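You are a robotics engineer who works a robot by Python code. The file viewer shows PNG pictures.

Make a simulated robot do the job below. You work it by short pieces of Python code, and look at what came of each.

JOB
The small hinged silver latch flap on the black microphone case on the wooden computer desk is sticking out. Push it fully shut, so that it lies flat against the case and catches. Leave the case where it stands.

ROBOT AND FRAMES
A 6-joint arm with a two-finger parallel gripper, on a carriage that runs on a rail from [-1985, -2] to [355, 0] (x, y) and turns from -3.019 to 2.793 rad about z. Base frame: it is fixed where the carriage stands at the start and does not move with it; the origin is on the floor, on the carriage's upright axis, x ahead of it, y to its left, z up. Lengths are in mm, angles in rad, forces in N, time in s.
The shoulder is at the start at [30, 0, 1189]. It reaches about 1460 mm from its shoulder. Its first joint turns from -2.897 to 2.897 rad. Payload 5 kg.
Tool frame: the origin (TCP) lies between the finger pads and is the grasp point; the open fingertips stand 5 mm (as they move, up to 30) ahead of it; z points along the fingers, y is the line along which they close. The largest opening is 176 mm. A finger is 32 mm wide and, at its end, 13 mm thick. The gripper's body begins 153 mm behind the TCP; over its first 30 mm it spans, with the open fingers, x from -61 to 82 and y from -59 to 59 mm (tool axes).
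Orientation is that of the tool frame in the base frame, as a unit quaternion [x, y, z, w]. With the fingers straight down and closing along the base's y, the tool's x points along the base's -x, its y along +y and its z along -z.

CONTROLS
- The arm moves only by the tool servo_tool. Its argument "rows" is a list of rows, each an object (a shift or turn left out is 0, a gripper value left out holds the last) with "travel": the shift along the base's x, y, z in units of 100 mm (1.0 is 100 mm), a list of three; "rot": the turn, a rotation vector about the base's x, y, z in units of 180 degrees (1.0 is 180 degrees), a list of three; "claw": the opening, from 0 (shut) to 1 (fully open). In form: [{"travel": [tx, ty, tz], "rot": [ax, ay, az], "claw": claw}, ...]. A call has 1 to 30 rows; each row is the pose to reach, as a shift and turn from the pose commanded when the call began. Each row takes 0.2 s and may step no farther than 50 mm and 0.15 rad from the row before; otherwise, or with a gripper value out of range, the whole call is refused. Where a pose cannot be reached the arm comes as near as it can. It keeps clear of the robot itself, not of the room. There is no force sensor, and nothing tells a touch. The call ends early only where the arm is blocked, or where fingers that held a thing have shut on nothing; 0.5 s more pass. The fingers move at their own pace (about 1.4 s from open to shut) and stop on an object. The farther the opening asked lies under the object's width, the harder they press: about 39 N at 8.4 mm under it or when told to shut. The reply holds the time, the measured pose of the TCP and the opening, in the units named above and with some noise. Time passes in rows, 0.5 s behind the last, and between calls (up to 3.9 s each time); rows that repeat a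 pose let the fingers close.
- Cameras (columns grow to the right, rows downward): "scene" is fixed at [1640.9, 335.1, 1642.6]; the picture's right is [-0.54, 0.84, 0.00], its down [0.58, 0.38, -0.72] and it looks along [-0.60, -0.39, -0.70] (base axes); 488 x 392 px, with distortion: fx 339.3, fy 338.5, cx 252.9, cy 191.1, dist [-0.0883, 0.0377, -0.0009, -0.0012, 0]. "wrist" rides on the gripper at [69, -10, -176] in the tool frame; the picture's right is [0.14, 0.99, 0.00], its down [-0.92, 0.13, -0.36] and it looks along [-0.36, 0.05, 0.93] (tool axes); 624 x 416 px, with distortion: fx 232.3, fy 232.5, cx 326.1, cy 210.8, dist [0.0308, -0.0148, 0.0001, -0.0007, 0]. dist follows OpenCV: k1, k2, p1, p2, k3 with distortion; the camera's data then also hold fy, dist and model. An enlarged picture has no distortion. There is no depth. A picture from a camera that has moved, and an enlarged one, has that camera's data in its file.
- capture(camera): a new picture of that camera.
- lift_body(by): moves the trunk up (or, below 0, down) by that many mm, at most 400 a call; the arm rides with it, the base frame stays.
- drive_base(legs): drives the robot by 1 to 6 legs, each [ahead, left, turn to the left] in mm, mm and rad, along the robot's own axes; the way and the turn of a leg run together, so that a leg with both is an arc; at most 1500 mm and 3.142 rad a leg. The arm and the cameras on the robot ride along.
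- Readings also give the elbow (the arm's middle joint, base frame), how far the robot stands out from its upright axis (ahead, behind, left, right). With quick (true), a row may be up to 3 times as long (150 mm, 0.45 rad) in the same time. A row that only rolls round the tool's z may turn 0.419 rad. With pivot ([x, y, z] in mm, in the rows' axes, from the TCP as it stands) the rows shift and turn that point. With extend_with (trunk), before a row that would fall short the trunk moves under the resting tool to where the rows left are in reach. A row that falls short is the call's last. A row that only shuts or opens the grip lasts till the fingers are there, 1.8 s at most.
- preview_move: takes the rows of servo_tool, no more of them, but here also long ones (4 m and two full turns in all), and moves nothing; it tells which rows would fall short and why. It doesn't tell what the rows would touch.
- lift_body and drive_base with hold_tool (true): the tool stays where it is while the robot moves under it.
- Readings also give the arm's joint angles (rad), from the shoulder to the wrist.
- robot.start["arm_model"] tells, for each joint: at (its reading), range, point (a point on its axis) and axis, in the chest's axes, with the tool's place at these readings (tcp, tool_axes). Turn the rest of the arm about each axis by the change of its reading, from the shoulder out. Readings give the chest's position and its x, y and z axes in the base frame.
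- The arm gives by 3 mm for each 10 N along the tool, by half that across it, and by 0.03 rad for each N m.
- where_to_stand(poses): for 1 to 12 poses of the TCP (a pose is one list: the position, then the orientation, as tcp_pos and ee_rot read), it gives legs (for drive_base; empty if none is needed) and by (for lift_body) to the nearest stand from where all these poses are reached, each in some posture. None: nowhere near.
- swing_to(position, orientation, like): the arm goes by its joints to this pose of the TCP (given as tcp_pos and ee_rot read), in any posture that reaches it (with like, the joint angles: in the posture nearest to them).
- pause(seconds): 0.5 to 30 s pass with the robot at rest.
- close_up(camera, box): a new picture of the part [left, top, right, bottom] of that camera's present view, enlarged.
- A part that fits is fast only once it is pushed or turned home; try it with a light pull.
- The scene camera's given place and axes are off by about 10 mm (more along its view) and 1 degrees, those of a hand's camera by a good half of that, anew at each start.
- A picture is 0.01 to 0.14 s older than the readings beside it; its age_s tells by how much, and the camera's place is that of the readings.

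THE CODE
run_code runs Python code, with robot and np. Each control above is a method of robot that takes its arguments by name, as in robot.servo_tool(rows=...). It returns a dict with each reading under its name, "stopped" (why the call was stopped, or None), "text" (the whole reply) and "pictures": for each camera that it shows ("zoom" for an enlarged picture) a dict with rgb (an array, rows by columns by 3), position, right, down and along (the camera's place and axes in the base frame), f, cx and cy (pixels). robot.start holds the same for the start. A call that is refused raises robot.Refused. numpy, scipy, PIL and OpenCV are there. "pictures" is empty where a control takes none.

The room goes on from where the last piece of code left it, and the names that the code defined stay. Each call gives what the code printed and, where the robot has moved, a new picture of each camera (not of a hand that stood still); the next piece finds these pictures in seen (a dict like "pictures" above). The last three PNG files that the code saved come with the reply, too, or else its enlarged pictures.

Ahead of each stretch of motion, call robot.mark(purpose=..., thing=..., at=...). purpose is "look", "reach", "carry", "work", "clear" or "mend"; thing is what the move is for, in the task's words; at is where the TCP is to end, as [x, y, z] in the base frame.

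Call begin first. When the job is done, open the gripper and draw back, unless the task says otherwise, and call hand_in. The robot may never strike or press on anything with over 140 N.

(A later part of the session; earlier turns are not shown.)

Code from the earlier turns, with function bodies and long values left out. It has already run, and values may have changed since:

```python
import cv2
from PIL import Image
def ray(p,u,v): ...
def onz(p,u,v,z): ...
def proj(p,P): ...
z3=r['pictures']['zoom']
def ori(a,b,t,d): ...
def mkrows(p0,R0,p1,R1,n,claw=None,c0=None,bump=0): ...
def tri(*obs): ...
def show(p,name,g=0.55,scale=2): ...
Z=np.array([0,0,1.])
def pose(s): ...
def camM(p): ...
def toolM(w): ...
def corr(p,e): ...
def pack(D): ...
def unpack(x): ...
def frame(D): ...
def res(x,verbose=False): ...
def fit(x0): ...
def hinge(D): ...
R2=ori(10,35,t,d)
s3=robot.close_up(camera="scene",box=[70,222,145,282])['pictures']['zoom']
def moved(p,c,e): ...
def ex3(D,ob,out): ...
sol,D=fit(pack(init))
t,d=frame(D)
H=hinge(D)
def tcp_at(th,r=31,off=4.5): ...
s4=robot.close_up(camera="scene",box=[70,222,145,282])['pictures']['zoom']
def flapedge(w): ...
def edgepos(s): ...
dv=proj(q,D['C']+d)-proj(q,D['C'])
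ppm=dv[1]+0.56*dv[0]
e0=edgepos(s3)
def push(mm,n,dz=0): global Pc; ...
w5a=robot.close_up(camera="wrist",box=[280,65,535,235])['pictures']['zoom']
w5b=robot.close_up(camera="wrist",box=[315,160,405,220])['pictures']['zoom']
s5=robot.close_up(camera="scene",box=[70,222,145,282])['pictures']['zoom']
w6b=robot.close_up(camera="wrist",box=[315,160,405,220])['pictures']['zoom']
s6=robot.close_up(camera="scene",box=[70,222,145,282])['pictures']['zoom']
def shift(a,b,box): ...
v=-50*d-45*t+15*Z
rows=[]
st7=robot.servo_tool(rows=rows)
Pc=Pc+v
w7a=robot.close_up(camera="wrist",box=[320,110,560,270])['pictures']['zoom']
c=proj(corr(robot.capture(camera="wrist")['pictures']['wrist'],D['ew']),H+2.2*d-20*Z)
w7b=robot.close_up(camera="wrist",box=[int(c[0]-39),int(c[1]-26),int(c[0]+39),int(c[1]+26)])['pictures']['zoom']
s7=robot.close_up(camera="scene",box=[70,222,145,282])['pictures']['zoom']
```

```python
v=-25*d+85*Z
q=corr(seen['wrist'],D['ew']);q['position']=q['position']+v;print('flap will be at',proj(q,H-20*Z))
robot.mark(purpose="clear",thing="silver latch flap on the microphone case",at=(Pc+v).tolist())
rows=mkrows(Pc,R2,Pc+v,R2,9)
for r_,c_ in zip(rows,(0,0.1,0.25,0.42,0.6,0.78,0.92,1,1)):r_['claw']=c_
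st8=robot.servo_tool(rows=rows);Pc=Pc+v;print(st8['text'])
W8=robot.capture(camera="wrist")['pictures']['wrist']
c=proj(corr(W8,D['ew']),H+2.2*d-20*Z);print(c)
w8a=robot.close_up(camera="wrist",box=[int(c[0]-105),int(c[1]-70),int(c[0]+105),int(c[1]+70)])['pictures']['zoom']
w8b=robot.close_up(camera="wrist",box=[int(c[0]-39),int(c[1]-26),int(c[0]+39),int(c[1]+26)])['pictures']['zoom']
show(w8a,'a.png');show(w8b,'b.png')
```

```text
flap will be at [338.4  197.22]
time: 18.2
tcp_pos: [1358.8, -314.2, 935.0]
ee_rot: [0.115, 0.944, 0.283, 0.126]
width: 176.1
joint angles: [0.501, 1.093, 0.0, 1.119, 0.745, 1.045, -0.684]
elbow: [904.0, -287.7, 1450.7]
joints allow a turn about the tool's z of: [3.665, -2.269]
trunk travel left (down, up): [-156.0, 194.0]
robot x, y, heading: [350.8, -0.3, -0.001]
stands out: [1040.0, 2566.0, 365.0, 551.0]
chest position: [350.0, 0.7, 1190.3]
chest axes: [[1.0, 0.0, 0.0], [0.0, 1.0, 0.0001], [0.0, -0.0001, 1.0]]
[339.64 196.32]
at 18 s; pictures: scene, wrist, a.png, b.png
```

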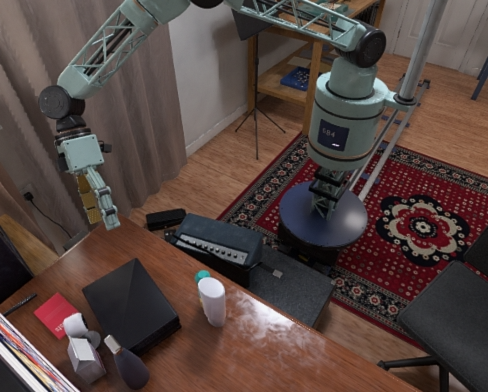

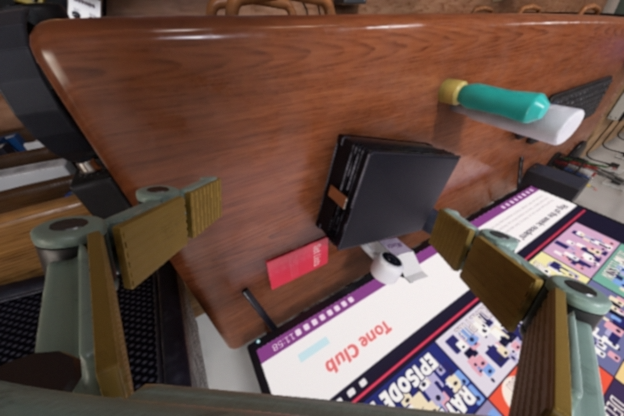

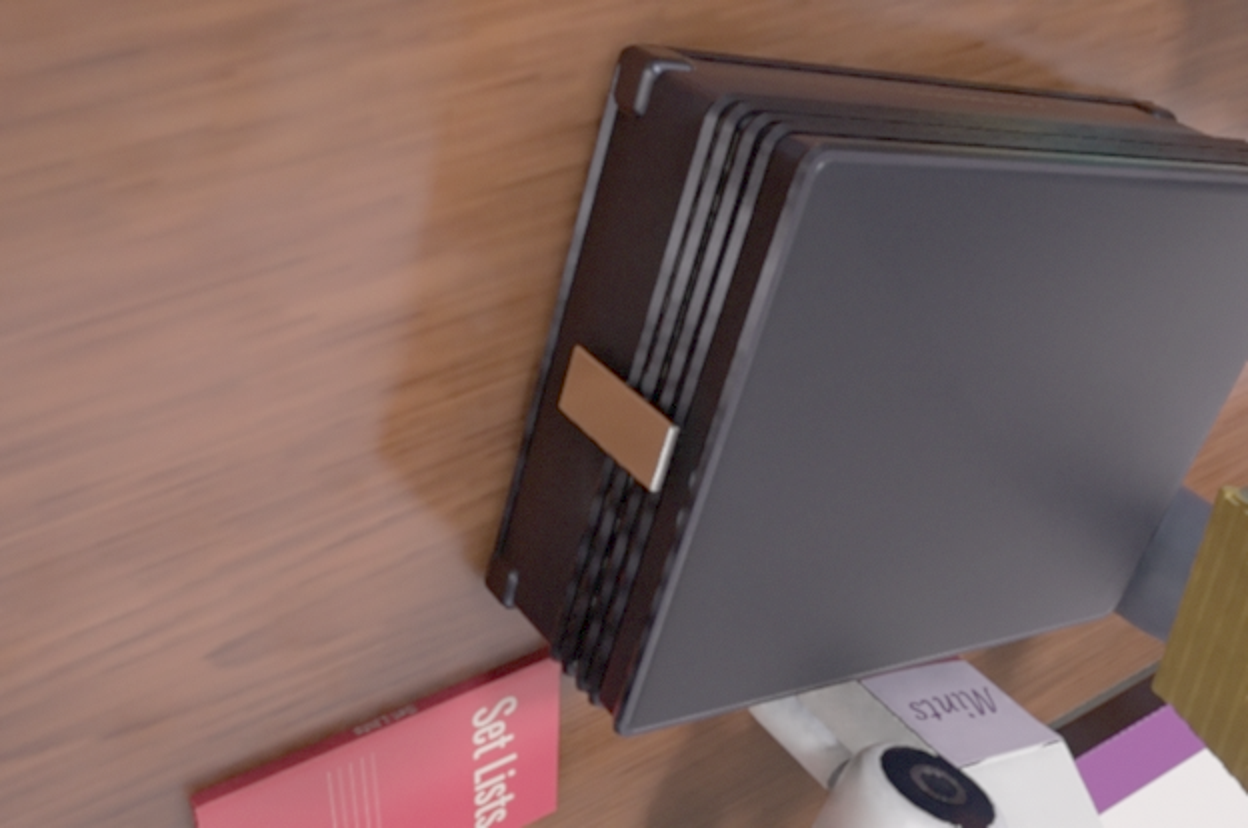

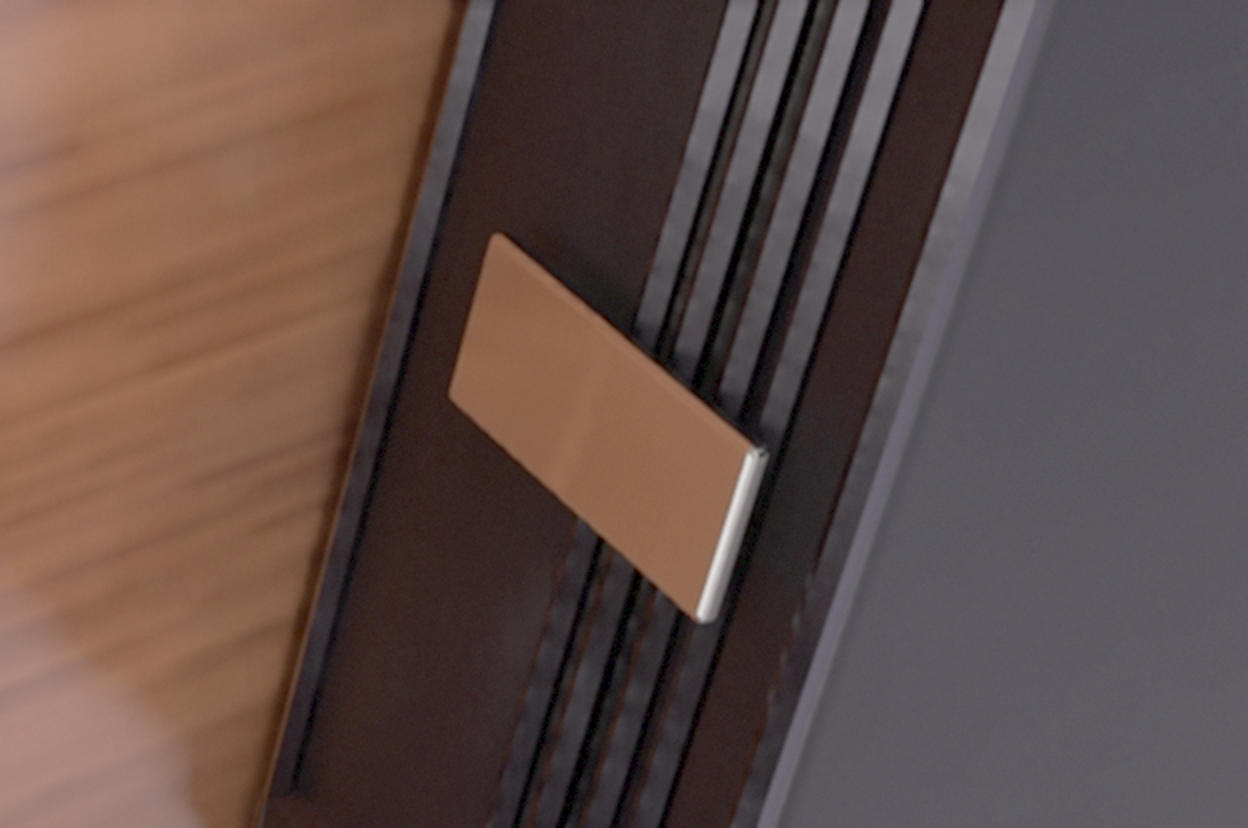

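```python
q=corr(w8b,D['ew']);a=w8b['rgb'][:,:,0].astype(float)
def edge(p0,p1,sign):
    p0=np.array(p0)/2;p1=np.array(p1)/2;P=[]
    for c in range(int(p0[0])+8,int(p1[0])-8):
        r0=int(round(p0[1]+(c-p0[0])*(p1[1]-p0[1])/(p1[0]-p0[0])));col=a[r0-7:r0+8,c][::sign]
        m=(np.median(col[-3:])+col[:6].min())/2;i=len(col)-np.argmax(col[::-1]<m)
        if i>=len(col):continue
        f=i-(col[i]-m)/(col[i]-col[i-1]);P.append((c,r0+sign*(f-7)))
    P=np.array(P);k=np.polyfit(*P.T,1)
    n=np.cross(ray(q,P[0,0],np.polyval(k,P[0,0]))[1],ray(q,P[-1,0],np.polyval(k,P[-1,0]))[1])
    u=np.cross(n,t);u/=np.linalg.norm(u);u*=-np.sign(u[2]);return np.degrees(np.arctan2(-u[2],-u@d))
print('angle (90 = flat)',edge((503,234),(757,446),1),edge((449,395),(697,620),-1))
flapedge(w8b)
s8=robot.close_up(camera="scene",box=[0,190,250,391])['pictures']['zoom']
Image.fromarray(np.hstack([z3['rgb'],s8['rgb']])).save('c.png')
```

```text
angle (90 = flat) 90.13452365586505 89.89403333981446
root [771.97 443.85]
70 [407.06 248.07] 28.21315680781756
75 [431.3  241.44] 30.716242127486208
80 [457.59 236.34] 33.42707813422414
85 [485.74 232.77] 36.405932258288125
90 [515.54 230.74] 39.728778234044
95 [546.79 230.21] 43.49255044679288
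at 18 s; pictures: c.png
```

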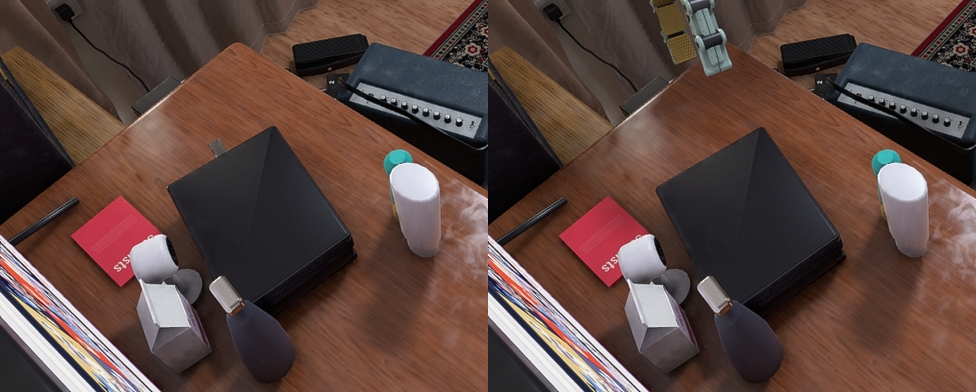

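Request:
hand_in()

```text
Handed in.
```

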